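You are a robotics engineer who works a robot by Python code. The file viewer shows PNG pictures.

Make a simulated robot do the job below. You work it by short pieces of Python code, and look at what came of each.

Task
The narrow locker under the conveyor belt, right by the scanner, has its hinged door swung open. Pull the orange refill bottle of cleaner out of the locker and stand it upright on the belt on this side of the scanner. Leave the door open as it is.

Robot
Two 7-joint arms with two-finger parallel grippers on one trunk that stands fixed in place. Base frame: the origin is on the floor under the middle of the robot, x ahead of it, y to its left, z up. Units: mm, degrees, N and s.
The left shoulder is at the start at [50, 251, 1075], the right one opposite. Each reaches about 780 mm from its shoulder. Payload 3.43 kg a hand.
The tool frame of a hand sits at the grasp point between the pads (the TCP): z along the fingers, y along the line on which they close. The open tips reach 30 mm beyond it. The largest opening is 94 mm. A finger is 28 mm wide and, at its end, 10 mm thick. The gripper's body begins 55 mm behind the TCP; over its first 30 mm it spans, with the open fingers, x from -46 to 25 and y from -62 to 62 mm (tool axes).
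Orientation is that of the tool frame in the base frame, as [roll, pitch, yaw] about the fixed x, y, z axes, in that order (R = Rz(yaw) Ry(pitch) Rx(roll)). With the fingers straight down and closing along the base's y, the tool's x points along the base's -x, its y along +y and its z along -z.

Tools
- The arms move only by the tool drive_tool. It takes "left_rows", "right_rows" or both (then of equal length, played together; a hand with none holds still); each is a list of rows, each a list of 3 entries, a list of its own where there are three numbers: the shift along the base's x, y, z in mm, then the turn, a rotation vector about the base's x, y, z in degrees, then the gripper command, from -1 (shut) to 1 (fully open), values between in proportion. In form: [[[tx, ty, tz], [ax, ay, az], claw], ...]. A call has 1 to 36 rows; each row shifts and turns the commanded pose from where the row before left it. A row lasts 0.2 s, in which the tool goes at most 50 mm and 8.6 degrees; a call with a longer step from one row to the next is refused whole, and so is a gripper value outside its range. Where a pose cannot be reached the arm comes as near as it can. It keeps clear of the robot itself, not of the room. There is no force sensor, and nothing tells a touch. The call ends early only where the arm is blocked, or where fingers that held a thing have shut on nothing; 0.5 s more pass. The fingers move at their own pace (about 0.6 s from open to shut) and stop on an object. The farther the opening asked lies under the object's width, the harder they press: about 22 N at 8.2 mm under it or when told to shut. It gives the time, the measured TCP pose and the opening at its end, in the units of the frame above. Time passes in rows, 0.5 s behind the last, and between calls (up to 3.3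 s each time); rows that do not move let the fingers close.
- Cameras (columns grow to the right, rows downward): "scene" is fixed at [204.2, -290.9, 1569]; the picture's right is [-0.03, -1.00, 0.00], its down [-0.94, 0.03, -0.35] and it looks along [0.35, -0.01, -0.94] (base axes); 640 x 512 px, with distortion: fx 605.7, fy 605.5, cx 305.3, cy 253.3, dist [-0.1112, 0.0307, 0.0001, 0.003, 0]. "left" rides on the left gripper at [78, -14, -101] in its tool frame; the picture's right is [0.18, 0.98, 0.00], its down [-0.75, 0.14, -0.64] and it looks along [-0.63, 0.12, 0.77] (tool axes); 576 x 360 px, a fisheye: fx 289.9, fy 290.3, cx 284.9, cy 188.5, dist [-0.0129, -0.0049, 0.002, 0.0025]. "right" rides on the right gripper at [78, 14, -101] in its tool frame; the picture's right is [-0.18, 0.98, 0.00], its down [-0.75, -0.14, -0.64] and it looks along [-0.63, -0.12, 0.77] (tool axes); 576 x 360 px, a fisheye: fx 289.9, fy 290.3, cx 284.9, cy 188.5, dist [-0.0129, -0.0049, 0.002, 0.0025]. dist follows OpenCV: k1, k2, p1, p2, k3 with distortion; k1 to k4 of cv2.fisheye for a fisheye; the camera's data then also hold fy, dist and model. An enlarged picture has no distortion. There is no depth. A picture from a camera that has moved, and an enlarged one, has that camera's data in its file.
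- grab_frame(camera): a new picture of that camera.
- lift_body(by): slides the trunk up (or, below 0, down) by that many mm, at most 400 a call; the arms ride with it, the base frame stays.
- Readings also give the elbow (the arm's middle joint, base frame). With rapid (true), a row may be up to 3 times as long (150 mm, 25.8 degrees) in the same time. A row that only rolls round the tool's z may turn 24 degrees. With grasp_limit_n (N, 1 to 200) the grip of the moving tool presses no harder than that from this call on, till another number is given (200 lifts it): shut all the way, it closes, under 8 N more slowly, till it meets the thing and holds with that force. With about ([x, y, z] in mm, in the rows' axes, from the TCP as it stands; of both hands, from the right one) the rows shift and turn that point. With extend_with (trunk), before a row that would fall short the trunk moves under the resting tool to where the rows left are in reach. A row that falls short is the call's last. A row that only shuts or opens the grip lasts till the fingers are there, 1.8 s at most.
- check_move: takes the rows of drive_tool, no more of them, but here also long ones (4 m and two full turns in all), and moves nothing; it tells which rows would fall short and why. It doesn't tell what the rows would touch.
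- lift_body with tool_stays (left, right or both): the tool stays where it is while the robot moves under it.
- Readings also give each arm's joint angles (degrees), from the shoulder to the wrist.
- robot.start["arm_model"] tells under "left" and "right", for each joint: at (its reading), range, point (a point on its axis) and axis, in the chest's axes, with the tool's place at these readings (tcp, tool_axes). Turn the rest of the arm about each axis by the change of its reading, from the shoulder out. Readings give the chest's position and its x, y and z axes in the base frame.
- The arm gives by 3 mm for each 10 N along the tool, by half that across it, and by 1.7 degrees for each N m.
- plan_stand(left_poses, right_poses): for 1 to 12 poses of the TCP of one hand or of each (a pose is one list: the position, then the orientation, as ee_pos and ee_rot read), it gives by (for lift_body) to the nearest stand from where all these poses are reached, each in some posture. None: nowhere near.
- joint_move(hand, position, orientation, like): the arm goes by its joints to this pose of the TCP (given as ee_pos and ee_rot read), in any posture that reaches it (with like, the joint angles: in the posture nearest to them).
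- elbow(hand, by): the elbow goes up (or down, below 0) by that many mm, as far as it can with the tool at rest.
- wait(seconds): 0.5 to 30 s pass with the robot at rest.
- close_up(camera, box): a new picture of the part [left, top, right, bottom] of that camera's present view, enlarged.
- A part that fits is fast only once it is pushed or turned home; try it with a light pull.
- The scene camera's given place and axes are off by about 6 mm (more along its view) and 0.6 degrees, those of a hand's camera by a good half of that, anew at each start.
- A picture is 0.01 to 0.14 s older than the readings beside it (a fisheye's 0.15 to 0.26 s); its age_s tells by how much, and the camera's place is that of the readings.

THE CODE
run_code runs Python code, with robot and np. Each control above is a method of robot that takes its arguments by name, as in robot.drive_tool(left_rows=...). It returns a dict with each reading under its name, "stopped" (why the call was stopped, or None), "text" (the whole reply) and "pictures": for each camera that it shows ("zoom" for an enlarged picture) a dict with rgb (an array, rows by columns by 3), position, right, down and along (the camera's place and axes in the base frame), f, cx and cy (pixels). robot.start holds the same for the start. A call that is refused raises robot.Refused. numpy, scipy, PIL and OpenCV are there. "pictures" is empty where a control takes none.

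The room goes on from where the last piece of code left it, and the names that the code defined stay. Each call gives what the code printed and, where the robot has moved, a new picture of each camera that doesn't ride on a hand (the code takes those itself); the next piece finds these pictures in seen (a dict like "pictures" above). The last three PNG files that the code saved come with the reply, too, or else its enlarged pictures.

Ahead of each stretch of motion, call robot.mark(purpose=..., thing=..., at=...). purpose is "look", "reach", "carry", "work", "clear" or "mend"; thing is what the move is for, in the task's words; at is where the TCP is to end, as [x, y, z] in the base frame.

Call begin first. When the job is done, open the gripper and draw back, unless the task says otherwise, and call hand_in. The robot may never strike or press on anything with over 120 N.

Request:
begin()

```text
The code runs in /workdir/runs/start0.
time_s: 0.0
left_ee_pos: [399.0, -65.3, 1081.4]
left_ee_rot: [179.9, 0.0, 179.9]
left_width: 94.2
left_joint angles: [112.9, -5.7, -80.8, 67.4, -71.0, 104.5, -102.5]
left_elbow: [319.6, 202.8, 1192.2]
right_ee_pos: [318.9, -382.5, 1041.8]
right_ee_rot: [-180.0, 0.1, 179.9]
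right_width: 94.1
right_joint angles: [-3.0, 110.1, 23.9, 117.5, -62.5, 97.9, -145.7]
right_elbow: [74.1, -528.5, 1182.1]
trunk travel left (down, up): [-290.0, 141.0]
chest position: [-0.6, 0.2, 1075.2]
chest axes: [[1.0, 0.0, 0.0], [0.0, 1.0, 0.0], [0.0, 0.0, 1.0]]
at 0 s; pictures: scene
```

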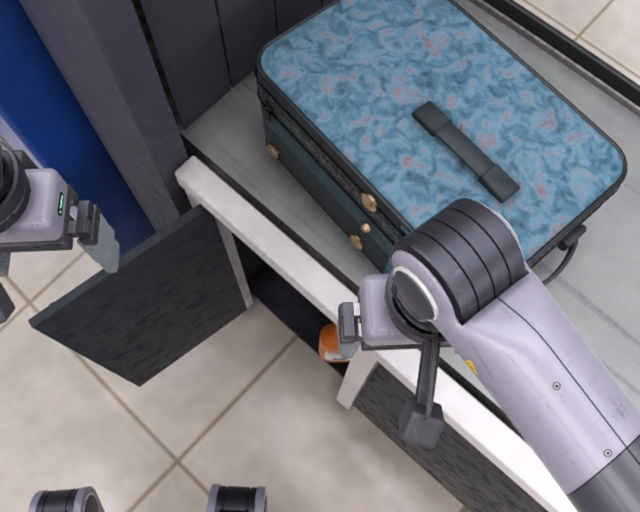

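```python
from PIL import Image
import pprint
print(robot.start.keys())
pprint.pprint(robot.start['arm_model'])
for c in ['left','right']:
    r=robot.grab_frame(camera=c)
    p=r['pictures'][c]
    print({k:v for k,v in p.items() if k!='rgb'})
    Image.fromarray(p['rgb']).resize((1152,720),Image.LANCZOS).save(f'{c}0.png')
    globals()[c+'0']=p
r=robot.grab_frame(camera='scene'); p=r['pictures']['scene']; scene0=p
print({k:v for k,v in p.items() if k!='rgb'})
Image.fromarray(p['rgb']).resize((1280,1024),Image.LANCZOS).save('scene0.png')
print(r['text'])
```

```text
dict_keys(['stopped', 'text', 'time_s', 'left_ee_pos', 'left_ee_rot', 'left_width', 'left_joint angles', 'left_elbow', 'right_ee_pos', 'right_ee_rot', 'right_width', 'right_joint angles', 'right_elbow', 'trunk travel left (down, up)', 'chest position', 'chest axes', 'pictures', 'arm_model'])
{'left': {'at': [112.91, -5.71, -80.75, 67.43, -70.96, 104.47, -102.51],
          'axis': [[0.0, -1.0, 0.0],
                   [-0.3894, 0.0, 0.9211],
                   [-0.9165, 0.0996, -0.3874],
                   [0.3696, -0.1599, -0.9153],
                   [-0.2104, 0.9451, -0.25],
                   [0.9761, 0.2172, -0.0002],
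                   [0.0001, 0.0003, 1.0]],
          'point': [[50.0, 186.7, 0.0],
                    [50.0, 251.1, 0.0],
                    [131.8, 242.3, 34.6],
                    [319.7, 201.9, 117.5],
                    [357.2, 120.5, 146.8],
                    [398.4, -64.6, 195.8],
                    [398.4, -64.6, 140.8]],
          'range': [[-66.0, 170.0],
                    [-23.0, 147.0],
                    [-147.0, 147.0],
                    [2.0, 144.0],
                    [-164.0, 164.0],
                    [-115.0, 115.0],
                    [-172.0, 172.0]],
          'slides': [False, False, False, False, False, False, False],
          'tcp': [398.4, -64.7, 5.8],
          'tool_axes': [[-1.0, -0.0005, 0.0001],
                        [-0.0005, 1.0, -0.0003],
                        [-0.0001, -0.0003, -1.0]]},
 'right': {'at': [-2.99, 110.06, 23.92, 117.49, -62.51, 97.88, -145.71],
           'axis': [[0.0, -1.0, 0.0],
                    [-0.9986, 0.0, 0.0521],
                    [0.0179, -0.9393, 0.3426],
                    [-0.3601, 0.3136, 0.8786],
                    [0.8192, 0.5569, 0.137],
                    [-0.5622, 0.827, -0.0003],
                    [0.0001, -0.0003, -1.0]],
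           'point': [[50.0, -186.7, 0.0],
                     [50.0, -251.1, 0.0],
                     [51.6, -335.0, 30.6],
                     [74.0, -527.9, 108.6],
                     [158.4, -492.0, 130.4],
                     [318.8, -382.9, 157.2],
                     [318.8, -382.9, 102.2]],
           'range': [[-66.0, 170.0],
                     [-23.0, 147.0],
                     [-147.0, 147.0],
                     [2.0, 144.0],
                     [-164.0, 164.0],
                     [-115.0, 115.0],
                     [-172.0, 172.0]],
           'slides': [False, False, False, False, False, False, False],
           'tcp': [318.9, -382.9, -32.8],
           'tool_axes': [[-1.0, 0.0015, -0.0001],
                         [0.0015, 1.0, -0.0003],
                         [0.0001, -0.0003, -1.0]]}}
{'position': array([ 320.8,  -79.8, 1181.9]), 'right': array([-1.833e-01,  9.830e-01, -7.000e-04]), 'down': array([0.7536, 0.141 , 0.642 ]), 'along': array([ 0.6313,  0.1171, -0.7667]), 'f': 289.9, 'cx': 284.9, 'cy': 188.5, 'fy': 290.3, 'dist': array([-0.0129, -0.0049,  0.002 ,  0.0025]), 'model': 'fisheye', 'age_s': 0.242}
{'position': array([ 240.9, -367.3, 1143.4]), 'right': array([ 0.1845,  0.9828, -0.001 ]), 'down': array([ 0.7527, -0.1406,  0.6432]), 'along': array([ 0.6321, -0.1194, -0.7657]), 'f': 289.9, 'cx': 284.9, 'cy': 188.5, 'fy': 290.3, 'dist': array([-0.0129, -0.0049,  0.002 ,  0.0025]), 'model': 'fisheye', 'age_s': 0.237}
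{'position': array([ 204.2, -290.9, 1569. ]), 'right': array([-0.0311, -0.9995,  0.    ]), 'down': array([-0.9365,  0.0292, -0.3496]), 'along': array([ 0.3494, -0.0109, -0.9369]), 'f': 605.7, 'cx': 305.3, 'cy': 253.3, 'fy': 605.5, 'dist': array([-1.112e-01,  3.070e-02,  1.000e-04,  3.000e-03,  0.000e+00]), 'model': 'radial', 'age_s': 0.092}
taken
at 0 s; pictures: left0.png, right0.png, scene0.png
```

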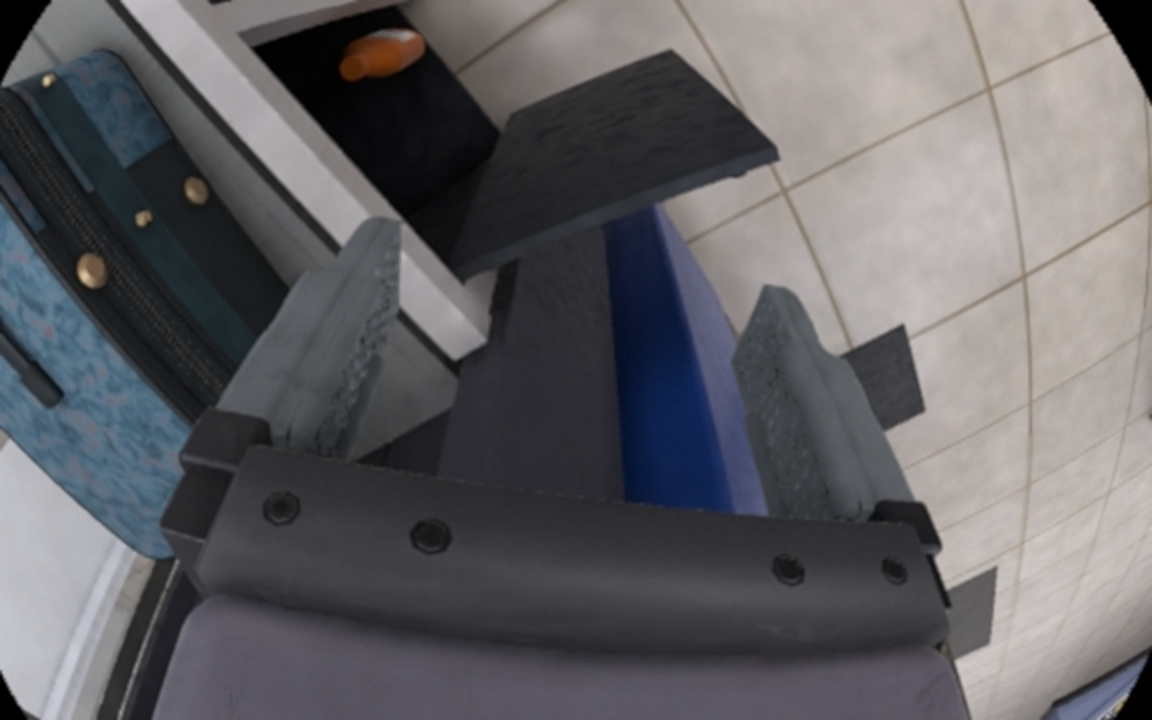

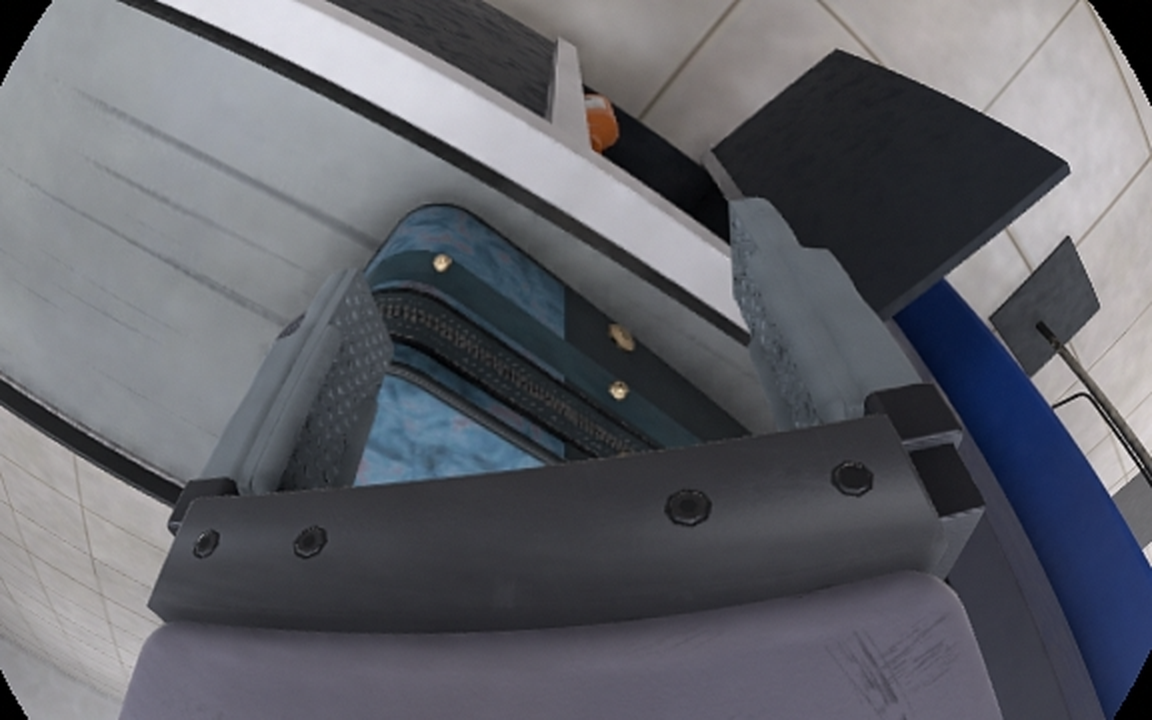

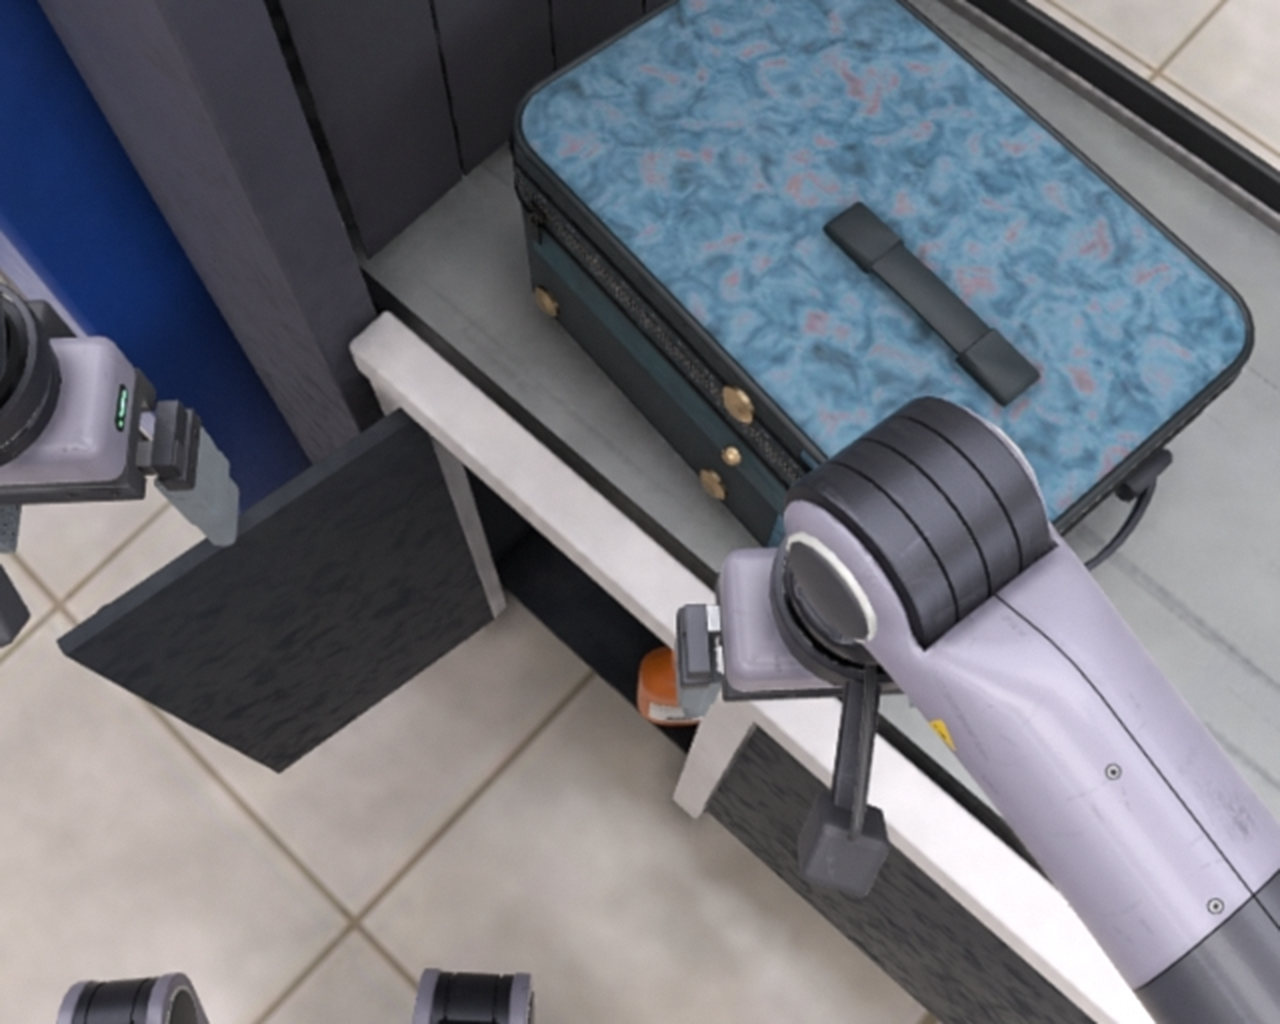

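```python
import cv2
from scipy.spatial.transform import Rotation as Rot
np.set_printoptions(precision=1,suppress=True,linewidth=150)
def ray(p,uv):
    K=np.array([[p['f'],0,p['cx']],[0,p.get('fy',p['f']),p['cy']],[0,0,1.]])
    pt=np.array(uv,float).reshape(1,1,2)
    if p.get('model')=='fisheye':
        n=cv2.fisheye.undistortPoints(pt,K,np.array(p['dist'],float))[0,0]
    elif p.get('dist') is not None:
        n=cv2.undistortPointsIter(pt,K,np.array(p['dist'],float),None,None,(cv2.TERM_CRITERIA_COUNT|cv2.TERM_CRITERIA_EPS,50,1e-9))[0,0]
    else:
        n=np.array([(uv[0]-p['cx'])/p['f'],(uv[1]-p['cy'])/p.get('fy',p['f'])])
    d=n[0]*np.array(p['right'])+n[1]*np.array(p['down'])+np.array(p['along'])
    return np.array(p['position'],float),d/np.linalg.norm(d)
def proj(p,P):
    P=np.atleast_2d(np.array(P,float))-np.array(p['position'])
    C=np.stack([P@p['right'],P@p['down'],P@p['along']],1)
    K=np.array([[p['f'],0,p['cx']],[0,p.get('fy',p['f']),p['cy']],[0,0,1.]])
    if p.get('model')=='fisheye':
        r=np.hypot(C[:,0],C[:,1]); th=np.arctan2(r,C[:,2]); k=p['dist']
        td=th*(1+k[0]*th**2+k[1]*th**4+k[2]*th**6+k[3]*th**8)
        return np.stack([K[0,0]*td*C[:,0]/r+K[0,2],K[1,1]*td*C[:,1]/r+K[1,2]],1)
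    d=np.array(p['dist'],float) if p.get('dist') is not None else np.zeros(5)
    return cv2.projectPoints(C,np.zeros(3),np.zeros(3),K,d)[0][:,0]
def tri(*obs):
    A=np.zeros((3,3));b=np.zeros(3);rs=[]
    for p,uv in obs:
        o,d=ray(p,uv);M=np.eye(3)-np.outer(d,d);A+=M;b+=M@o;rs.append((o,M))
    X=np.linalg.solve(A,b)
    return X,np.array([np.linalg.norm(M@(X-o)) for o,M in rs])
def atz(p,uv,z):
    o,d=ray(p,uv);return o+d*(z-o[2])/d[2]
def zoom(cam,box,name,gamma=1.0):
    r=robot.close_up(camera=cam,box=box);p=r['pictures']['zoom']
    im=(255*(p['rgb']/255.)**gamma).astype(np.uint8)
    Image.fromarray(im).save(name+'.png');print(name,p['rgb'].shape,{k:v for k,v in p.items() if k!='rgb'})
    return p
zl=zoom('left',[100,0,290,150],'zl',0.6)
zs=zoom('scene',[220,260,400,420],'zs',0.7)
zr=zoom('right',[250,0,400,120],'zr',0.7)
```

```text
zl (576, 576, 3) {'position': array([ 320.8,  -79.8, 1181.9]), 'right': array([-0.2,  1. , -0. ]), 'down': array([0.8, 0.1, 0.6]), 'along': array([ 0.6,  0.1, -0.8]), 'f': 610.4, 'cx': 563.1, 'cy': 615.2, 'age_s': 0.242}
zs (512, 640, 3) {'position': array([ 204.2, -290.9, 1569. ]), 'right': array([-0., -1.,  0.]), 'down': array([-0.9,  0. , -0.3]), 'along': array([ 0.3, -0. , -0.9]), 'f': 1914.8, 'cx': 305.7, 'cy': -21.4, 'age_s': 0.092}
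zr (576, 576, 3) {'position': array([ 240.9, -367.3, 1143.4]), 'right': array([ 0.2,  1. , -0. ]), 'down': array([ 0.8, -0.1,  0.6]), 'along': array([ 0.6, -0.1, -0.8]), 'f': 891.5, 'cx': 127.0, 'cy': 762.5, 'age_s': 0.237}
at 0 s; pictures: zl.png, zs.png, zr.png
```

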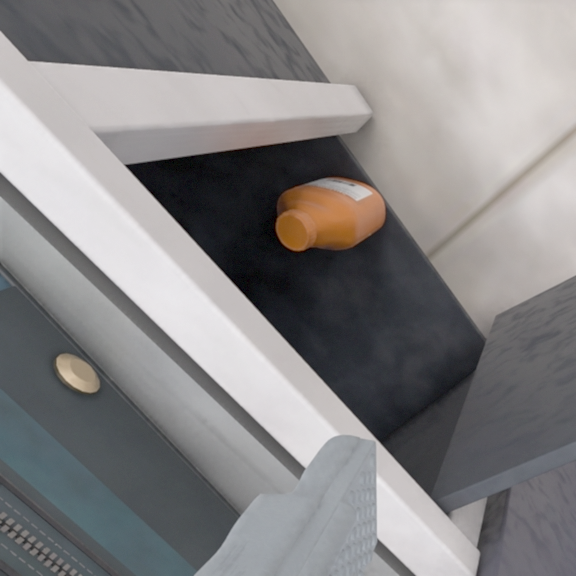

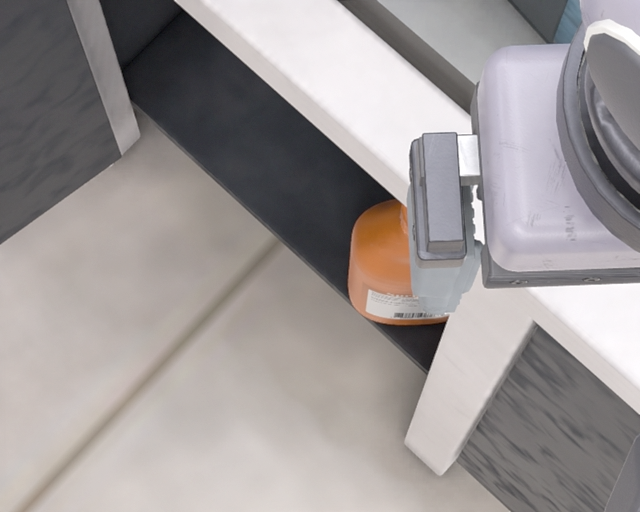

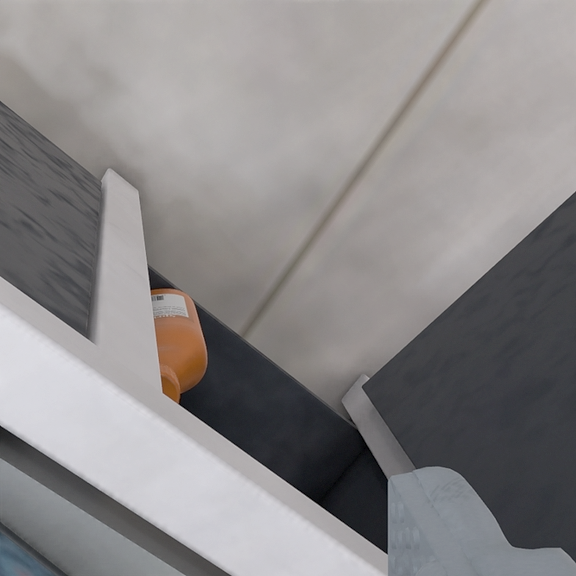

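```python
def B(u,v): return ((u+.5)/2-.5,(v+.5)/2-.5)
pts={
'postR foot FL':[(zs,(405,441)),(zl,(372,113)),(zr,(138,191))],
'postR foot FR':[(zs,(441,476)),(zl,(354,85)),(zr,(109,168))],
'postL foot':[(zs,(140,135)),(zr,(342,402))],
'door bottom free':[(scene0,B(279,771)),(left0,B(671,50)),(right0,B(836,48))],
'door top free':[(scene0,B(66,655)),(left0,B(775,146)),(right0,B(1066,163))],
'door hinge top':[(scene0,B(412,420)),(zl,(437,500))],
'door hinge bot':[(zs,(122,155)),(zl,(497,316)),(zr,(363,386))],
'rail end inner':[(scene0,B(387,312)),(left0,B(456,361))],
'rail end outer':[(scene0,B(350,346)),(left0,B(489,341))],
'stud1':[(scene0,B(738,403)),(left0,B(92,270))],
'stud2':[(scene0,B(731,456)),(left0,B(143,218)),(right0,B(618,390))],
'stud3':[(scene0,B(712,485)),(left0,B(196,190)),(right0,B(621,336))],
'shelf corner L':[(zs,(127,88)),(zr,(360,430))],
}
for k,v in pts.items(): print(k,*tri(*v))
zl2=zoom('left',[160,5,225,55],'zl2',0.7)
zs2=zoom('scene',[300,305,380,385],'zs2',0.7)
zr2=zoom('right',[275,35,325,85],'zr2',0.7)
```

```text
postR foot FL [ 395.9 -381.9  -82.6] [5.1 8.3 4.5]
postR foot FR [ 367.2 -410.7  -87.5] [4.6 8.9 5.2]
postL foot [ 666.5 -163.6  -39.1] [4.2 4.2]
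door bottom free [434.9 138.6  -3.8] [5.3 5.8 1.1]
door top free [426.8 124.3 684.9] [4.1 3.8 0.4]
door hinge top [ 614.4 -143.1  685.5] [1. 1.]
door hinge bot [ 634.6 -146.7    1. ] [2.4 6.6 5.7]
rail end inner [ 685.9 -128.1  736.1] [1.7 1.7]
rail end outer [661.3 -98.2 728.2] [2. 2.]
stud1 [ 511.2 -376.8  912.3] [1.9 1.9]
stud2 [ 509.2 -381.6  837.8] [2.7 1.8 2.7]
stud3 [ 518.  -375.5  763.5] [2.9 1.8 2.6]
shelf corner L [ 689.5 -154.3   14.6] [0.2 0.2]
zl2 (576, 576, 3) {'position': array([ 320.8,  -79.8, 1181.9]), 'right': array([-0.2,  1. , -0. ]), 'down': array([0.8, 0.1, 0.6]), 'along': array([ 0.6,  0.1, -0.8]), 'f': 1795.7, 'cx': 983.8, 'cy': 1463.1, 'age_s': 0.242}
zs2 (512, 640, 3) {'position': array([ 204.2, -290.9, 1569. ]), 'right': array([-0., -1.,  0.]), 'down': array([-0.9,  0. , -0.3]), 'along': array([ 0.3, -0. , -0.9]), 'f': 3838.0, 'cx': 99.3, 'cy': -328.2, 'age_s': 0.092}
zr2 (576, 576, 3) {'position': array([ 240.9, -367.3, 1143.4]), 'right': array([ 0.2,  1. , -0. ]), 'down': array([ 0.8, -0.1,  0.6]), 'along': array([ 0.6, -0.1, -0.8]), 'f': 2148.8, 'cx': 161.9, 'cy': 1324.6, 'age_s': 0.237}
at 0 s; pictures: zl2.png, zs2.png, zr2.png
```

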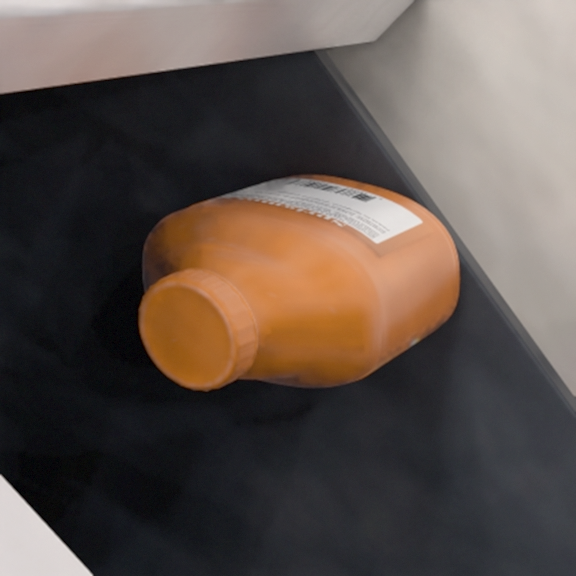

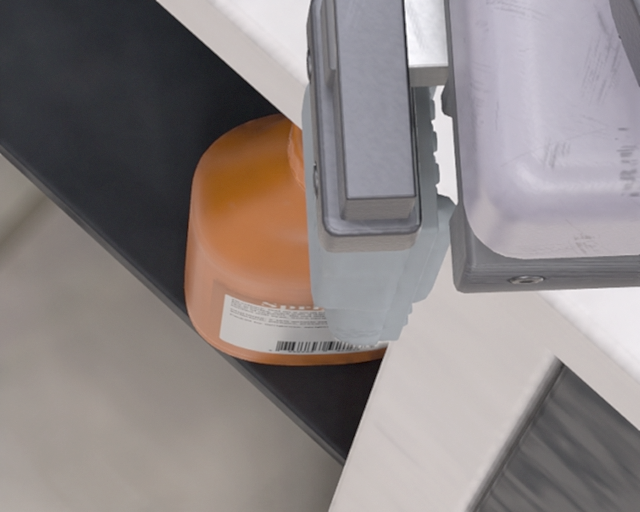

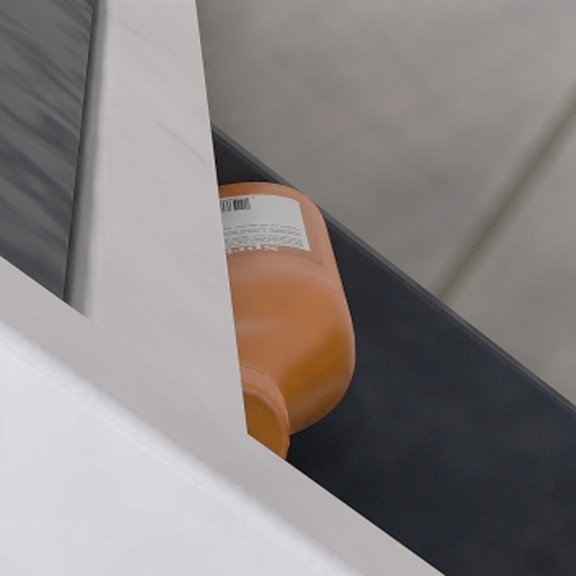

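```python
for n,p,l in [('s',scene0,[(355,922),(59,605),(1153,76)]),('l',left0,[(785,190),(990,88),(1026,276),(1031,420)]),('r',right0,[(1148,158)])]:
    for uv in l: print(n,uv,atz(p,B(*uv),0))
def ortho(p,z,xr=(-100,1200),yr=(-900,700),s=1.6):
    xs=np.arange(xr[1],xr[0],-s);ys=np.arange(yr[1],yr[0],-s)
    X,Y=np.meshgrid(xs,ys,indexing='ij')
    uv=proj(p,np.stack([X.ravel(),Y.ravel(),np.full(X.size,z)],1)).reshape(*X.shape,2).astype(np.float32)
    return cv2.remap(p['rgb'],uv[...,0],uv[...,1],cv2.INTER_CUBIC)
for n,p in [('s',scene0),('l',left0),('r',right0)]:
    Image.fromarray(ortho(p,0)).save(f'o{n}.png')
```

```text
s (355, 922) [247.2  28.    0. ]
s (59, 605) [669.2 456.5   0. ]
s (1153, 76) [ 1523.4 -1227.7     0. ]
l (785, 190) [666.9 473.7   0. ]
l (990, 88) [241.7 907.6   0. ]
l (1026, 276) [ 668.8 1339.9    0. ]
l (1031, 420) [1179.9 1844.6    0. ]
r (1148, 158) [ 676.1 1255.7    0. ]
at 0 s; pictures: os.png, ol.png, or.png
```

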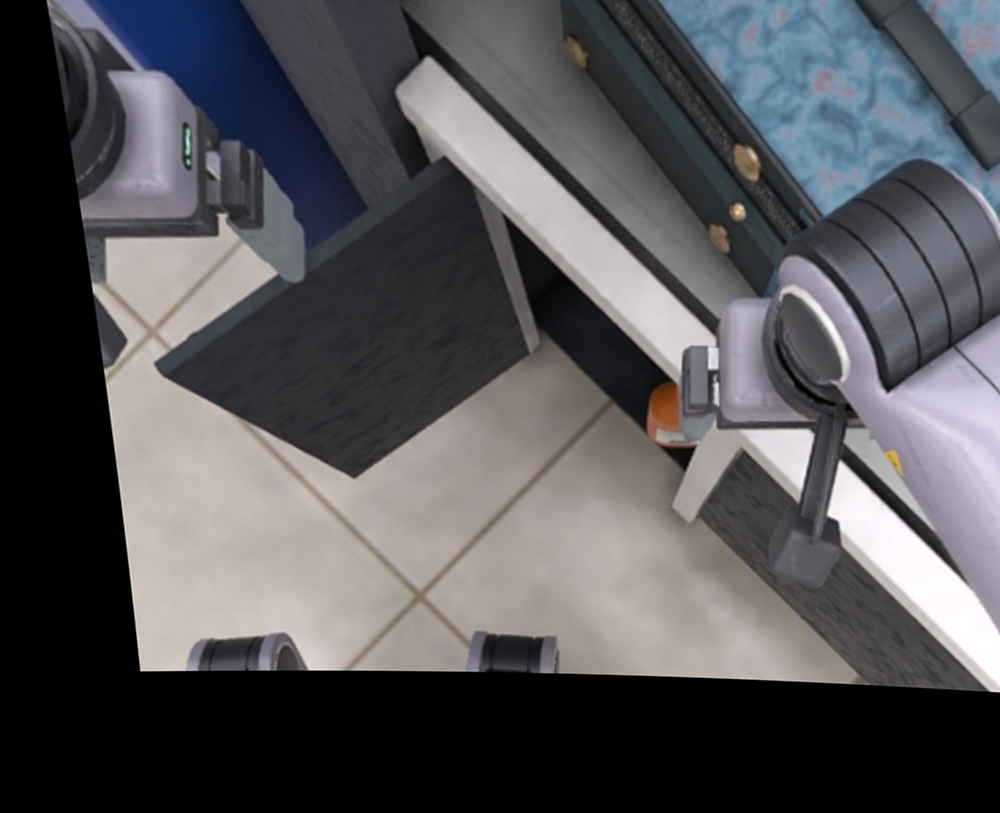

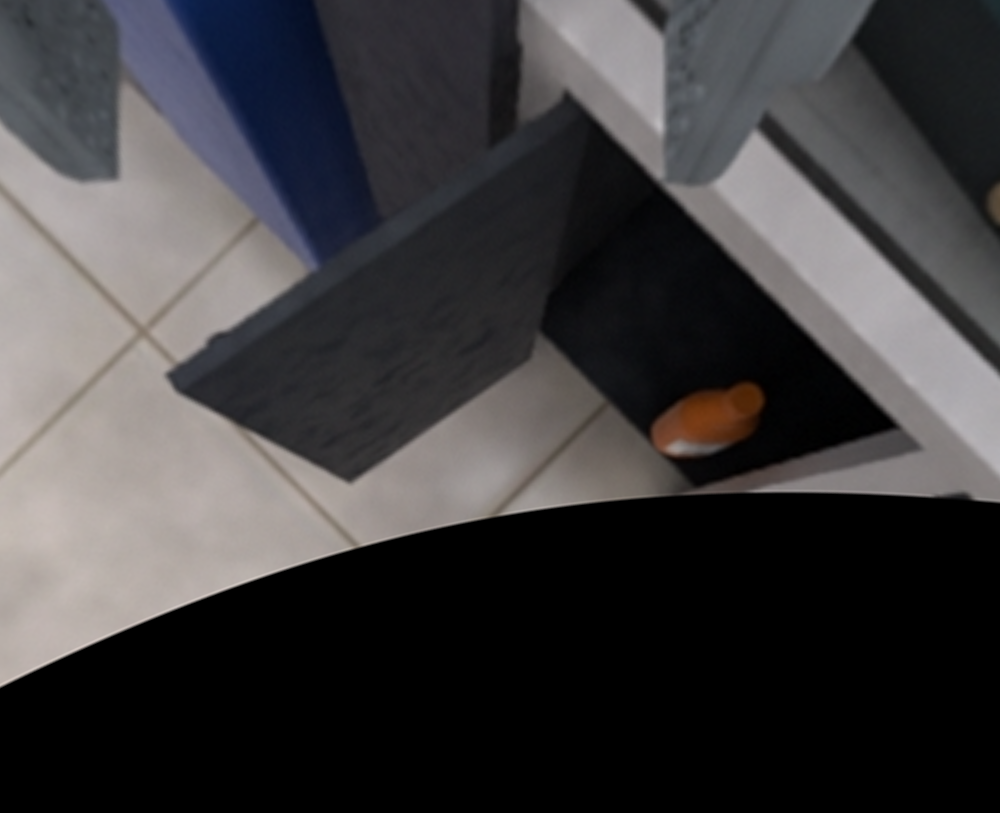

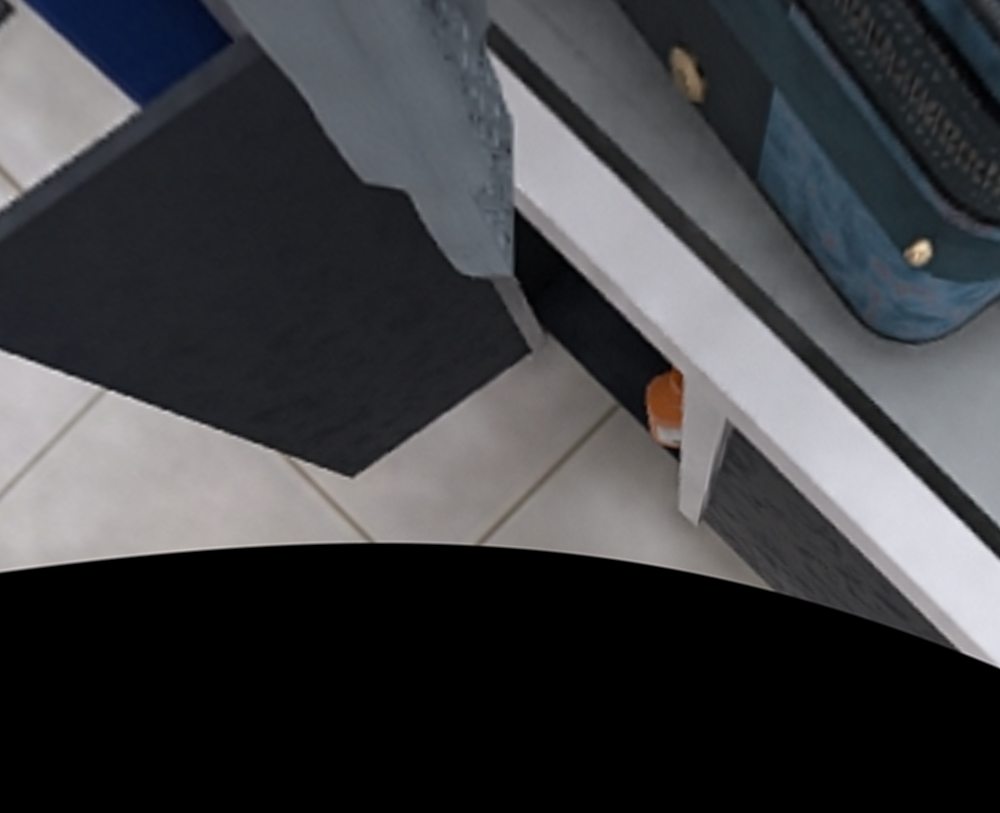

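```python
from scipy.optimize import least_squares
def camid(p):
    for i,q in enumerate([scene0,left0,right0]):
        if np.allclose(p['position'],q['position'],atol=.5): return i
def corr(p,c):
    q=dict(p);R=Rot.from_rotvec(np.radians(c[3:])).as_matrix()
    q['position']=np.array(p['position'])+c[:3]
    for k in ['right','down','along']: q[k]=R@np.array(p[k])
    return q
pts['tile']=[(scene0,B(59,605)),(left0,B(785,190))]
pts['label TL']=[(zs2,(225,294)),(zl2,(377,243)),(zr2,(310,251))]
pts['label BL']=[(zs2,(220,338)),(zl2,(423,222)),(zr2,(299,201))]
pts['barcode L']=[(zs2,(277,346)),(zl2,(372,198)),(zr2,(249,203))]
pts['shelf back']=[(zs,(127,88)),(zr,(360,430))]
del pts['shelf back']
names=[k for k in pts if k not in('shelf corner L',)]
floor=['postR foot FL','postR foot FR','postL foot','tile']
X0=np.array([tri(*pts[k])[0] for k in names])
def res(x):
    C=x[:18].reshape(3,6);X=x[18:].reshape(-1,3);r=[]
    r+=list(C[0,:3]/5)+list(C[0,3:]/.45)+list(C[1:,:3].ravel()/2.5)+list(C[1:,3:].ravel()/.27)
    D=dict(zip(names,X))
    for k in names:
        for p,uv in pts[k]:
            i=camid(p);o,d=ray(corr(p,C[i]),uv);v=D[k]-o
            r+=list(np.cross(d,v/np.linalg.norm(v))/(0.0012 if i==0 else 0.002))
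        if k in floor: r.append(D[k][2]/1.)
    r+=list((D['door bottom free']-D['door top free'])[:2]/2)
    return np.array(r)
s=least_squares(res,np.r_[np.zeros(18),X0.ravel()],loss='soft_l1')
CC=s.x[:18].reshape(3,6);print(np.round(CC,2).tolist(),s.cost)
for k,X in zip(names,s.x[18:].reshape(-1,3)): print(k,X)
def cc(p): return corr(p,CC[camid(p)])
for n,p,l in [('s',scene0,[(355,922),(59,605),(1153,76)]),('l',left0,[(785,190),(990,88),(1026,276)])]:
    for uv in l: print(n,uv,atz(cc(p),B(*uv),0))
```

```text
[[-2.34, -2.02, 3.46, 0.15, 0.1, -0.26], [-1.04, -1.32, -2.2, -0.67, -0.09, 0.11], [1.85, 2.16, 1.21, 0.33, 0.28, -0.07]] 10.290323735313915
postR foot FL [ 385.3 -375.3   -0. ]
postR foot FR [ 357.7 -402.    -0. ]
postL foot [ 649.8 -164.2    0. ]
door bottom free [421.8 112.3  80.6]
door top free [421.2 112.2 703.6]
door hinge top [ 604.6 -147.1  701.8]
door hinge bot [ 610.6 -154.2   75.8]
rail end inner [ 678.1 -132.1  745.6]
rail end outer [ 652.7 -102.8  739.5]
stud1 [ 508.1 -378.2  916. ]
stud2 [ 503.8 -380.   845.9]
stud3 [ 511.4 -373.7  774.7]
tile [667.2 457.4   0. ]
label TL [ 468.7 -343.9  209.7]
label BL [ 468.4 -344.2  126.7]
barcode L [ 462.2 -365.1  139. ]
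s (355, 922) [243.7  30.8   0. ]
s (59, 605) [668.8 458.6   0. ]
s (1153, 76) [ 1512.8 -1230.8     0. ]
l (785, 190) [664.3 455.4   0. ]
l (990, 88) [241.5 880.9   0. ]
l (1026, 276) [ 661.6 1303.8    0. ]
at 0 s; pictures: none, as the robot has not moved
```

```python
a=np.radians(45.2);U=np.array([np.cos(a),np.sin(a),0]);V=np.array([np.sin(a),-np.cos(a),0]);Z=np.array([0,0,1.])
def L(P): P=np.array(P);return np.array([P@U,P@V,P@Z]).T
def W(u,v,z): return u*U+v*V+z*Z
for k,X in zip(names,s.x[18:].reshape(-1,3)): print(k,L(X))
print('shelf edge')
for z in [60,80,100,120]:
    print(z,[L(atz(cc(p),uv,z)) for p,uv in [(zs2,(0,155)),(zs2,(343,463)),(zl2,(326,50)),(zl2,(575,397)),(zr2,(213,124)),(zr2,(575,402))]])
print('cap')
for z in [260,280,300,320,340]:
    c=atz(cc(zl2),(186,336),z)
    print(z,c,L(c),[round(np.linalg.norm(atz(cc(zl2),uv,z)-c),1) for uv in [(141,318),(233,350),(172,284),(200,389)]],[round(np.linalg.norm(atz(cc(zr2),uv,z)-c),1) for uv in [(244,388),(270,402),(285,432),(280,455)]])
print('rail')
for z in [700,720,740,750,760]:
    print(z,'outer',[L(atz(cc(p),uv,z)) for p,uv in [(zs,(175,0)),(zs,(407,205)),(zl,(95,133)),(zl,(376,437)),(zr,(180,404)),(zr,(387,552))]])
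    print(z,'inner',[L(atz(cc(p),uv,z)) for p,uv in [(zs,(337,0)),(zs,(470,110)),(zl,(0,174)),(zl,(303,467)),(zr,(0,426)),(zr,(230,575))]])
```

```text
postR foot FL [  5.2 537.8  -0. ]
postR foot FR [-33.2 537.1  -0. ]
postL foot [341.4 576.8   0. ]
door bottom free [376.9 220.2  80.6]
door top free [376.4 219.8 703.6]
door hinge top [321.6 532.6 701.8]
door hinge bot [320.8 542.   75.8]
rail end inner [384.1 574.2 745.6]
rail end outer [387.  535.6 739.5]
stud1 [ 89.7 627.  916. ]
stud2 [ 85.3 625.2 845.9]
stud3 [ 95.2 626.2 774.7]
tile [794.7 151.1   0. ]
label TL [ 86.2 575.  209.7]
label BL [ 85.9 574.9 126.7]
barcode L [ 66.7 585.2 139. ]
shelf edge
60 [array([206.9, 580. ,  60. ]), array([ 24.6, 581.6,  60. ]), array([  3.9, 581.4,  60. ]), array([183.6, 582.3,  60. ]), array([ 47.1, 581. ,  60. ]), array([260.7, 580.8,  60. ])]
80 [array([203.3, 577. ,  80. ]), array([ 23.4, 578.6,  80. ]), array([  6.9, 576.1,  80. ]), array([183.3, 577. ,  80. ]), array([ 44.6, 578.2,  80. ]), array([254.3, 578. ,  80. ])]
100 [array([199.7, 573.9, 100. ]), array([ 22.2, 575.5, 100. ]), array([  9.8, 570.8, 100. ]), array([183. , 571.7, 100. ]), array([ 42.1, 575.4, 100. ]), array([247.9, 575.2, 100. ])]
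120 [array([196.1, 570.9, 120. ]), array([ 21. , 572.4, 120. ]), array([ 12.7, 565.4, 120. ]), array([182.7, 566.3, 120. ]), array([ 39.6, 572.6, 120. ]), array([241.5, 572.4, 120. ])]
cap
260 [ 511.3 -414.   260. ] [ 66.5 654.5 260. ] [np.float64(19.1), np.float64(20.0), np.float64(19.3), np.float64(20.3)] [np.float64(37.7), np.float64(45.6), np.float64(50.5), np.float64(49.6)]
280 [ 507.1 -406.8  280. ] [ 68.7 646.5 280. ] [np.float64(18.7), np.float64(19.6), np.float64(18.8), np.float64(19.8)] [np.float64(31.7), np.float64(38.7), np.float64(43.0), np.float64(42.1)]
300 [ 502.9 -399.5  300. ] [ 70.9 638.4 300. ] [np.float64(18.2), np.float64(19.2), np.float64(18.4), np.float64(19.4)] [np.float64(26.2), np.float64(31.9), np.float64(35.5), np.float64(34.6)]
320 [ 498.8 -392.3  320. ] [ 73.1 630.3 320. ] [np.float64(17.8), np.float64(18.7), np.float64(18.0), np.float64(18.9)] [np.float64(21.7), np.float64(25.5), np.float64(28.0), np.float64(27.1)]
340 [ 494.6 -385.1  340. ] [ 75.3 622.3 340. ] [np.float64(17.4), np.float64(18.3), np.float64(17.6), np.float64(18.5)] [np.float64(18.9), np.float64(19.8), np.float64(20.6), np.float64(19.6)]
rail
700 outer [array([194.7, 534.8, 700. ]), array([ 44.8, 535.2, 700. ]), array([ 10.5, 536.5, 700. ]), array([250.3, 536. , 700. ]), array([ 14.7, 532.3, 700. ]), array([154.1, 532.6, 700. ])]
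700 inner [array([137.1, 588. , 700. ]), array([ 53.5, 589.8, 700. ]), array([-13.1, 607.5, 700. ]), array([234.2, 607.6, 700. ]), array([-52.6, 590.6, 700. ]), array([ 92.1, 591.1, 700. ])]
720 outer [array([188.8, 530.5, 720. ]), array([ 42.3, 531. , 720. ]), array([ 17.1, 525.9, 720. ]), array([246.9, 525.5, 720. ]), array([ 10.1, 527.7, 720. ]), array([143.2, 528. , 720. ])]
720 inner [array([132.5, 582.5, 720. ]), array([ 50.7, 584.3, 720. ]), array([ -5.6, 594.1, 720. ]), array([231.4, 594.1, 720. ]), array([-54.2, 583.3, 720. ]), array([ 84. , 583.9, 720. ])]
740 outer [array([182.8, 526.3, 740. ]), array([ 39.7, 526.7, 740. ]), array([ 23.7, 515.4, 740. ]), array([243.4, 515. , 740. ]), array([  5.5, 523.1, 740. ]), array([132.4, 523.3, 740. ])]
740 inner [array([127.8, 577. , 740. ]), array([ 48. , 578.8, 740. ]), array([  1.9, 580.6, 740. ]), array([228.7, 580.6, 740. ]), array([-55.8, 576.1, 740. ]), array([ 75.9, 576.6, 740. ])]
750 outer [array([179.8, 524.2, 750. ]), array([ 38.5, 524.6, 750. ]), array([ 26.9, 510.1, 750. ]), array([241.7, 509.7, 750. ]), array([  3.1, 520.8, 750. ]), array([126.9, 521. , 750. ])]
750 inner [array([125.5, 574.3, 750. ]), array([ 46.6, 576.1, 750. ]), array([  5.7, 573.8, 750. ]), array([227.3, 573.8, 750. ]), array([-56.6, 572.5, 750. ]), array([ 71.8, 572.9, 750. ])]
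760 outer [array([176.8, 522.1, 760. ]), array([ 37.2, 522.5, 760. ]), array([ 30.2, 504.9, 760. ]), array([240. , 504.5, 760. ]), array([  0.8, 518.5, 760. ]), array([121.5, 518.7, 760. ])]
760 inner [array([123.2, 571.6, 760. ]), array([ 45.3, 573.3, 760. ]), array([  9.5, 567.1, 760. ]), array([225.9, 567.1, 760. ]), array([-57.4, 568.8, 760. ]), array([ 67.8, 569.3, 760. ])]
at 0 s; pictures: none, as the robot has not moved
```

```python
def toolR(az,dip):
    # az: heading of fingers in base (deg), dip: below horizontal; camera underneath/behind
    h=np.array([np.cos(np.radians(az)),np.sin(np.radians(az)),0]);d=np.radians(dip)
    z=h*np.cos(d)-Z*np.sin(d);x=-h*np.sin(d)-Z*np.cos(d);y=np.cross(z,x)
    return Rot.from_matrix(np.stack([x,y,z],1))
def rpy(R): return R.as_euler('xyz',degrees=True)
print(rpy(toolR(0,90)))
for az in [-45,-30,-60]:
  for dip in [20,35,45,60]:
    r=robot.plan_stand(right_poses=[[494,-384,328]+list(rpy(toolR(az,dip)))])
    print(az,dip,r['text'])
R0=Rot.from_euler('xyz',robot.start['right_ee_rot'],degrees=True);P0=np.array(robot.start['right_ee_pos'])
r=robot.check_move(right_rows=[[list(W(60,440,760)-P0),list((toolR(-45,45)*R0.inv()).as_rotvec(degrees=True)),1]])
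print(r)
zk=zoom('scene',[0,400,300,512],'zk',0.8)
```

```text
[180.   0. 180.]
-45 20 by: None
-45 35 by: -200.0
-45 45 by: -200.0
-45 60 by: -200.0
-30 20 by: None
-30 35 by: -200.0
-30 45 by: -200.0
-30 60 by: -200.0
-60 20 by: None
-60 35 by: None
-60 45 by: None
-60 60 by: -200.0
{'stopped': None, 'text': 'right hand would fall short: row 1 (row 1: joint 1, 2 at its end (1 is at the shoulder); short by 48.0 mm and 10.0 degrees; another posture of the arm reaches the last pose; with extend_with the robot looks for a place from which the rows are in reach)', 'right hand would fall short': 'row 1 (row 1: joint 1, 2 at its end (1 is at the shoulder); short by 48.0 mm and 10.0 degrees; another posture of the arm reaches the last pose; with extend_with the robot looks for a place from which the rows are in reach)', 'pictures': {}}
zk (512, 640, 3) {'position': array([ 204.2, -290.9, 1569. ]), 'right': array([-0., -1.,  0.]), 'down': array([-0.9,  0. , -0.3]), 'along': array([ 0.3, -0. , -0.9]), 'f': 1223.8, 'cx': 651.0, 'cy': -60.3, 'age_s': 0.092}
at 0 s; pictures: scene, zk.png
```

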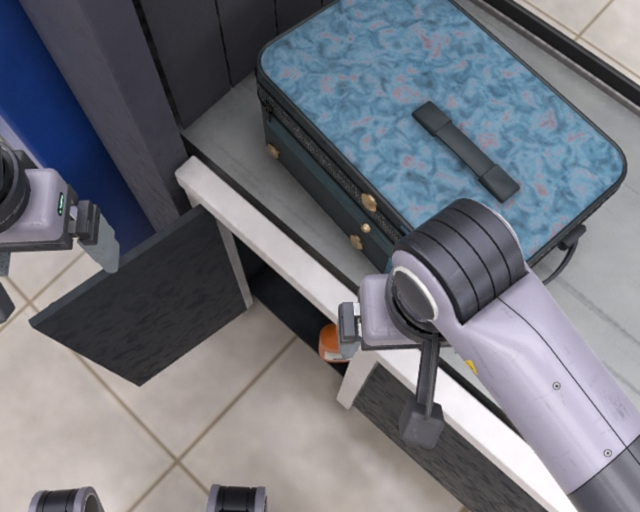

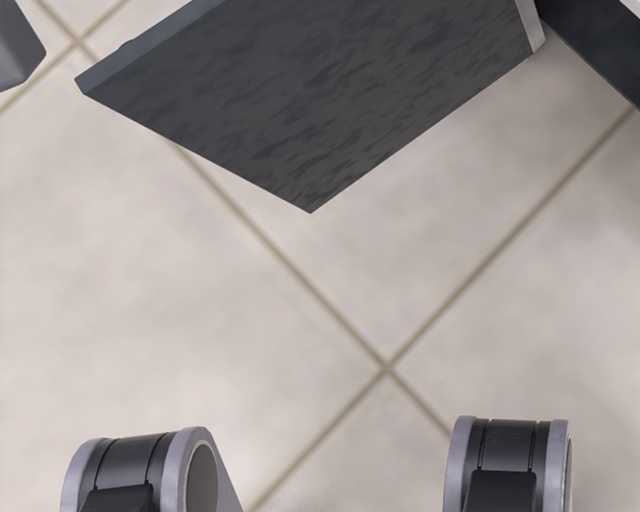

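```python
AM=robot.start['arm_model']
def fk(q,hand='right',chest=(0,0,1075)):
    m=AM[hand];R=np.eye(3);t=np.zeros(3);P=[];A=[]
    for i in range(7):
        p=np.array(m['point'][i]);ax=np.array(m['axis'][i]);ax=ax/np.linalg.norm(ax)
        P.append(R@p+t+chest);A.append(R@ax)
        Ri=Rot.from_rotvec(ax*np.radians(q[i]-m['at'][i])).as_matrix()
        t=R@(p-Ri@p)+t;R=R@Ri
    return R@np.array(m['tcp'])+t+chest,R@np.array(m['tool_axes']).T,np.array(P),np.array(A)
LIM=np.array(AM['right']['range'])
def ik(P,R,q0,chest=(0,0,1075),it=60,margin=2):
    q=np.array(q0,float);Rm=R.as_matrix()
    for _ in range(it):
        p,Rc,Ps,A=fk(q,'right',chest)
        e=np.r_[(P-p)/300,Rot.from_matrix(Rm@Rc.T).as_rotvec()]
        if np.linalg.norm(e)<1e-4: break
        J=np.vstack([np.cross(A,p-Ps).T/300,A.T])
        free=np.ones(7,bool)
        for k in range(3):
            Jf=J*free;dq=np.degrees(Jf.T@np.linalg.solve(Jf@Jf.T+1e-3*np.eye(6),e))
            bad=((q<=LIM[:,0]+margin+1e-6)&(dq<0))|((q>=LIM[:,1]-margin-1e-6)&(dq>0))
            if not bad.any(): break
            free&=~bad
        dq*=min(1,15/max(1e-9,abs(dq).max()))
        q=np.clip(q+dq,LIM[:,0]+margin,LIM[:,1]-margin)
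    return q,np.linalg.norm(e),Ps
rng=np.random.default_rng(0)
def allsol(P,R,cz,n=40):
    out=[]
    for _ in range(n):
        q,e,Ps=ik(P,R,rng.uniform(LIM[:,0],LIM[:,1]),(0,0,cz))
        if e<1e-3: out.append((q,Ps))
    out.sort(key=lambda a:a[0][0]);return out
G=np.array([494,-384,328.])
for cz in [875,820]:
  for az,dip in [(-45,45),(-50,60)]:
    print('chest',cz,az,dip)
    for q,Ps in allsol(G,toolR(az,dip),cz,30): print(q,'elbow',L(Ps[3]),'wrist',L(Ps[5]))
```

```text
chest 875 -45 45
[  15.    -2.8   14.9   53.1  130.1   35.4 -117.3] elbow [-69.  273.8 592.6] wrist [ 76.  486.7 462.3]
[ 16.6  15.8 -24.5  53.1 -28.2 -47.7  85.3] elbow [-124.6  334.8  603.6] wrist [ 76.  486.7 462.3]
[ 19.6 -12.1  36.9  53.1 -61.  -26.5  50.9] elbow [-27.  257.2 603.8] wrist [ 76.1 486.7 462.3]
[ 22.2  23.5 -45.6  53.1 -16.7 -51.4  97. ] elbow [-134.3  370.8  622.4] wrist [ 76.  486.7 462.3]
[ 28.  -19.2  61.4  53.1 -71.6 -16.2  38.6] elbow [ 15.6 257.  626.3] wrist [ 76.1 486.7 462.3]
[ 28.8 -19.6  63.4  53.1 -72.3 -15.4  37.6] elbow [ 18.6 257.7 628.4] wrist [ 76.  486.7 462.3]
[  47.8  -21.   107.4   53.1   75.3   -3.  -147. ] elbow [ 65.8 296.6 679.3] wrist [ 76.  486.7 462.3]
[  48.8   28.8 -109.9   53.1   14.9  -51.8  129.3] elbow [-92.9 442.8 692.2] wrist [ 76.  486.7 462.3]
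[  52.2   27.5 -118.1   53.1 -161.1   50.9  -46.6] elbow [-81.7 446.6 700.6] wrist [ 76.  486.7 462.3]
[  53.8   26.6 -122.1   53.1 -159.1   50.3  -44.5] elbow [-75.9 447.9 704.7] wrist [ 76.  486.7 462.3]
[  55.7   25.4 -127.4   53.1   23.5  -49.4  138.2] elbow [-67.7 449.1 709.7] wrist [ 76.  486.7 462.3]
[  59.9  -13.3  139.8   53.1 -109.2   17.     8.7] elbow [ 69.6 347.2 714.9] wrist [ 76.1 486.7 462.3]
chest 875 -50 60
[  19.5    6.1    1.9   51.7  159.1   52.2 -122.8] elbow [-83.2 318.7 602.7] wrist [ 84.2 526.4 492.5]
[  19.6    4.7    4.8   51.7  157.3   51.7 -124.5] elbow [-78.4 314.7 602.3] wrist [ 84.2 526.4 492.5]
[ 20.7  -1.   17.   51.7 -30.4 -49.   48.6] elbow [-56.9 300.3 603.2] wrist [ 84.2 526.4 492.5]
[ 21.1  -2.2  19.8  51.7 -32.2 -48.2  47. ] elbow [-51.8 297.5 604. ] wrist [ 84.2 526.4 492.5]
[ 32.3 -15.7  59.3  51.7 -55.  -35.7  27.5] elbow [ 18.2 283.9 634.4] wrist [ 84.2 526.4 492.5]
[ 32.4 -15.8  59.6  51.7 -55.1 -35.6  27.4] elbow [ 18.7 283.9 634.7] wrist [ 84.2 526.4 492.5]
[  49.9   31.3 -101.4   51.7   36.3  -46.4  109.4] elbow [-100.   451.4  701.7] wrist [ 84.2 526.4 492.5]
[  55.6   29.7 -115.2   51.7 -137.    43.   -64.8] elbow [-84.2 458.4 716.8] wrist [ 84.2 526.4 492.5]
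[  61.1   26.6 -129.8   51.7 -129.8   38.7  -58.6] elbow [-63.9 461.8 731.7] wrist [ 84.2 526.4 492.5]
[  63.6   24.4 -137.7   51.7   54.3  -36.1  124.8] elbow [-51.5 461.6 738.9] wrist [ 84.2 526.4 492.5]
[  64.    24.  -138.8   51.7   54.9  -35.7  125.2] elbow [-49.7 461.5 739.8] wrist [ 84.2 526.4 492.5]
[  64.8   23.1 -141.7   51.7 -123.6   34.7  -53.6] elbow [-44.9 460.9 742.2] wrist [ 84.2 526.4 492.5]
[  64.9   -9.5  142.1   51.7 -162.    -2.6   59.9] elbow [ 67.3 371.5 735.5] wrist [ 84.2 526.4 492.5]
[  65.1   22.8 -142.6   51.7   56.9  -34.3  126.8] elbow [-43.3 460.7 743. ] wrist [ 84.2 526.4 492.5]
[  65.7   22.  -145.    51.7   58.2  -33.5  127.8] elbow [-39.3 460.  744.8] wrist [ 84.2 526.4 492.5]
[ 65.7  -8.5 145.   51.7 -15.    2.6 -89.8] elbow [ 65.5 376.3 738.3] wrist [ 84.2 526.4 492.5]
chest 820 -45 45
[  9.6   3.6   2.4  70.6 -34.4 -50.1  58.3] elbow [-108.2  275.3  530.5] wrist [ 76.1 486.7 462.3]
[  9.6   7.1  -2.6  70.6 -31.9 -52.1  62.2] elbow [-119.8  286.5  532. ] wrist [ 76.1 486.7 462.3]
[  9.6   7.5  -3.3  70.6 -31.5 -52.3  62.7] elbow [-121.3  288.   532.2] wrist [ 76.1 486.7 462.3]
[  11.8   -8.    19.8   70.6  137.8   42.5 -135. ] elbow [-62.4 243.9 534.5] wrist [ 76.  486.7 462.3]
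[ 12.   -8.4  20.4  70.6 -42.4 -42.2  44.6] elbow [-60.8 243.1 534.9] wrist [ 76.1 486.7 462.3]
[ 12.3  -9.1  21.5  70.6 -42.9 -41.7  43.7] elbow [-57.6 241.6 535.6] wrist [ 76.1 486.7 462.3]
[ 14.2  23.2 -28.4  70.6 161.6  59.5 -99. ] elbow [-160.   349.1  555.4] wrist [ 76.  486.7 462.3]
[ 19.5 -20.4  42.8  70.6 -49.1 -31.7  27.8] elbow [ -1.8 225.6 557.5] wrist [ 76.1 486.7 462.3]
[ 20.1 -20.9  44.1  70.6 -49.4 -31.1  26.8] elbow [  1.4 225.3 559.3] wrist [ 76.1 486.7 462.3]
[  53.    38.1 -105.4   70.6   14.9  -60.7  124.5] elbow [-126.   468.3  667.6] wrist [ 76.  486.7 462.3]
[  53.1   38.  -105.7   70.6   15.   -60.7  124.6] elbow [-125.7  468.5  667.9] wrist [ 76.  486.7 462.3]
[  57.3   36.8 -113.3   70.6 -162.    59.7  -51.4] elbow [-114.4  473.6  678.8] wrist [ 76.1 486.7 462.3]
[  60.1   35.8 -118.5   70.6 -159.9   58.8  -48.6] elbow [-105.9  476.4  686.2] wrist [ 76.  486.7 462.3]
[  64.3   33.6 -126.9   70.6   23.5  -57.3  136.1] elbow [-90.8 479.5 697.7] wrist [ 76.  486.7 462.3]
[  68.4  -21.   135.8   70.6 -134.7   15.5   38.6] elbow [105.1 329.3 702.5] wrist [ 76.1 486.7 462.3]
[  68.4  -21.   135.8   70.6 -134.7   15.5   38.5] elbow [105.1 329.4 702.5] wrist [ 76.1 486.7 462.3]
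[  71.8   26.9 -144.2   70.6 -149.2   52.9  -33.5] elbow [-53.3 478.9 720.2] wrist [ 76.1 486.7 462.3]
[  72.    26.6 -144.7   70.6 -148.9   52.7  -33.1] elbow [-52.1 478.7 720.8] wrist [ 76.1 486.7 462.3]
chest 820 -50 60
[ 15.8  10.7  -3.9  68.2 -13.3 -65.3  56.4] elbow [-111.6  320.6  543.8] wrist [ 84.2 526.4 492.5]
[  15.9    4.6    5.3   68.2  160.5   63.5 -130.3] elbow [-90.7 301.8 540.2] wrist [ 84.2 526.4 492.5]
[  15.9    4.4    5.7   68.2  160.2   63.5 -130.6] elbow [-89.8 301.1 540.2] wrist [ 84.2 526.4 492.5]
[ 20.6  25.8 -29.6  68.2   3.2 -66.7  74.1] elbow [-149.8  376.9  571.2] wrist [ 84.2 526.4 492.5]
[ 22.7  28.8 -36.   68.2   7.  -66.4  78.2] elbow [-154.5  390.   580.6] wrist [ 84.2 526.4 492.5]
[ 23.7  30.  -38.6  68.2   8.4 -66.2  79.7] elbow [-155.8  395.   584.5] wrist [ 84.2 526.4 492.5]
[  24.8  -16.1   41.4   68.2  138.8   51.5 -154.2] elbow [  2.  259.  563.5] wrist [ 84.2 526.4 492.5]
[ 25.8 -17.2  43.9  68.2 -42.5 -50.5  24.4] elbow [  8.  258.1 566.8] wrist [ 84.2 526.4 492.5]
[ 28.3 -19.4  49.5  68.2 -45.2 -48.2  21.3] elbow [ 20.6 257.1 574.6] wrist [ 84.2 526.4 492.5]
[  36.3   38.1  -65.8   68.2 -158.    62.6  -85.7] elbow [-156.   439.5  627. ] wrist [ 84.2 526.4 492.5]
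[  59.    39.2 -107.3   68.2   38.9  -53.3  112.9] elbow [-121.4  479.9  689.7] wrist [ 84.2 526.4 492.5]
[  62.8   38.  -114.6   68.2 -138.3   51.1  -63.9] elbow [-111.5  483.9  700.4] wrist [ 84.2 526.4 492.5]
[  66.6   36.4 -122.    68.2 -135.4   48.7  -60.6] elbow [-100.2  486.8  711. ] wrist [ 84.2 526.4 492.5]
[  71.3   33.5 -132.    68.2   48.6  -45.1  124.1] elbow [-82.7 488.7 724.9] wrist [ 84.2 526.4 492.5]
[ 72.3 -18.  134.3  68.2 113.2   9.  150.5] elbow [102.5 348.7 719.2] wrist [ 84.2 526.4 492.5]
[ 73.8 -16.5 137.9  68.2 116.5   7.  144.1] elbow [100.6 356.1 725. ] wrist [ 84.2 526.4 492.5]
[ 76.5 -13.2 145.   68.2 -39.9  -3.5 -65.9] elbow [ 94.9 371.7 735.9] wrist [ 84.2 526.4 492.5]
[ 76.5 -13.2 145.   68.2 -40.   -3.5 -65.9] elbow [ 94.9 371.7 735.9] wrist [ 84.2 526.4 492.5]
[ 76.5 -13.1 145.   68.2 -40.   -3.5 -65.8] elbow [ 94.9 371.7 735.9] wrist [ 84.2 526.4 492.5]
at 0 s; pictures: none, as the robot has not moved
```

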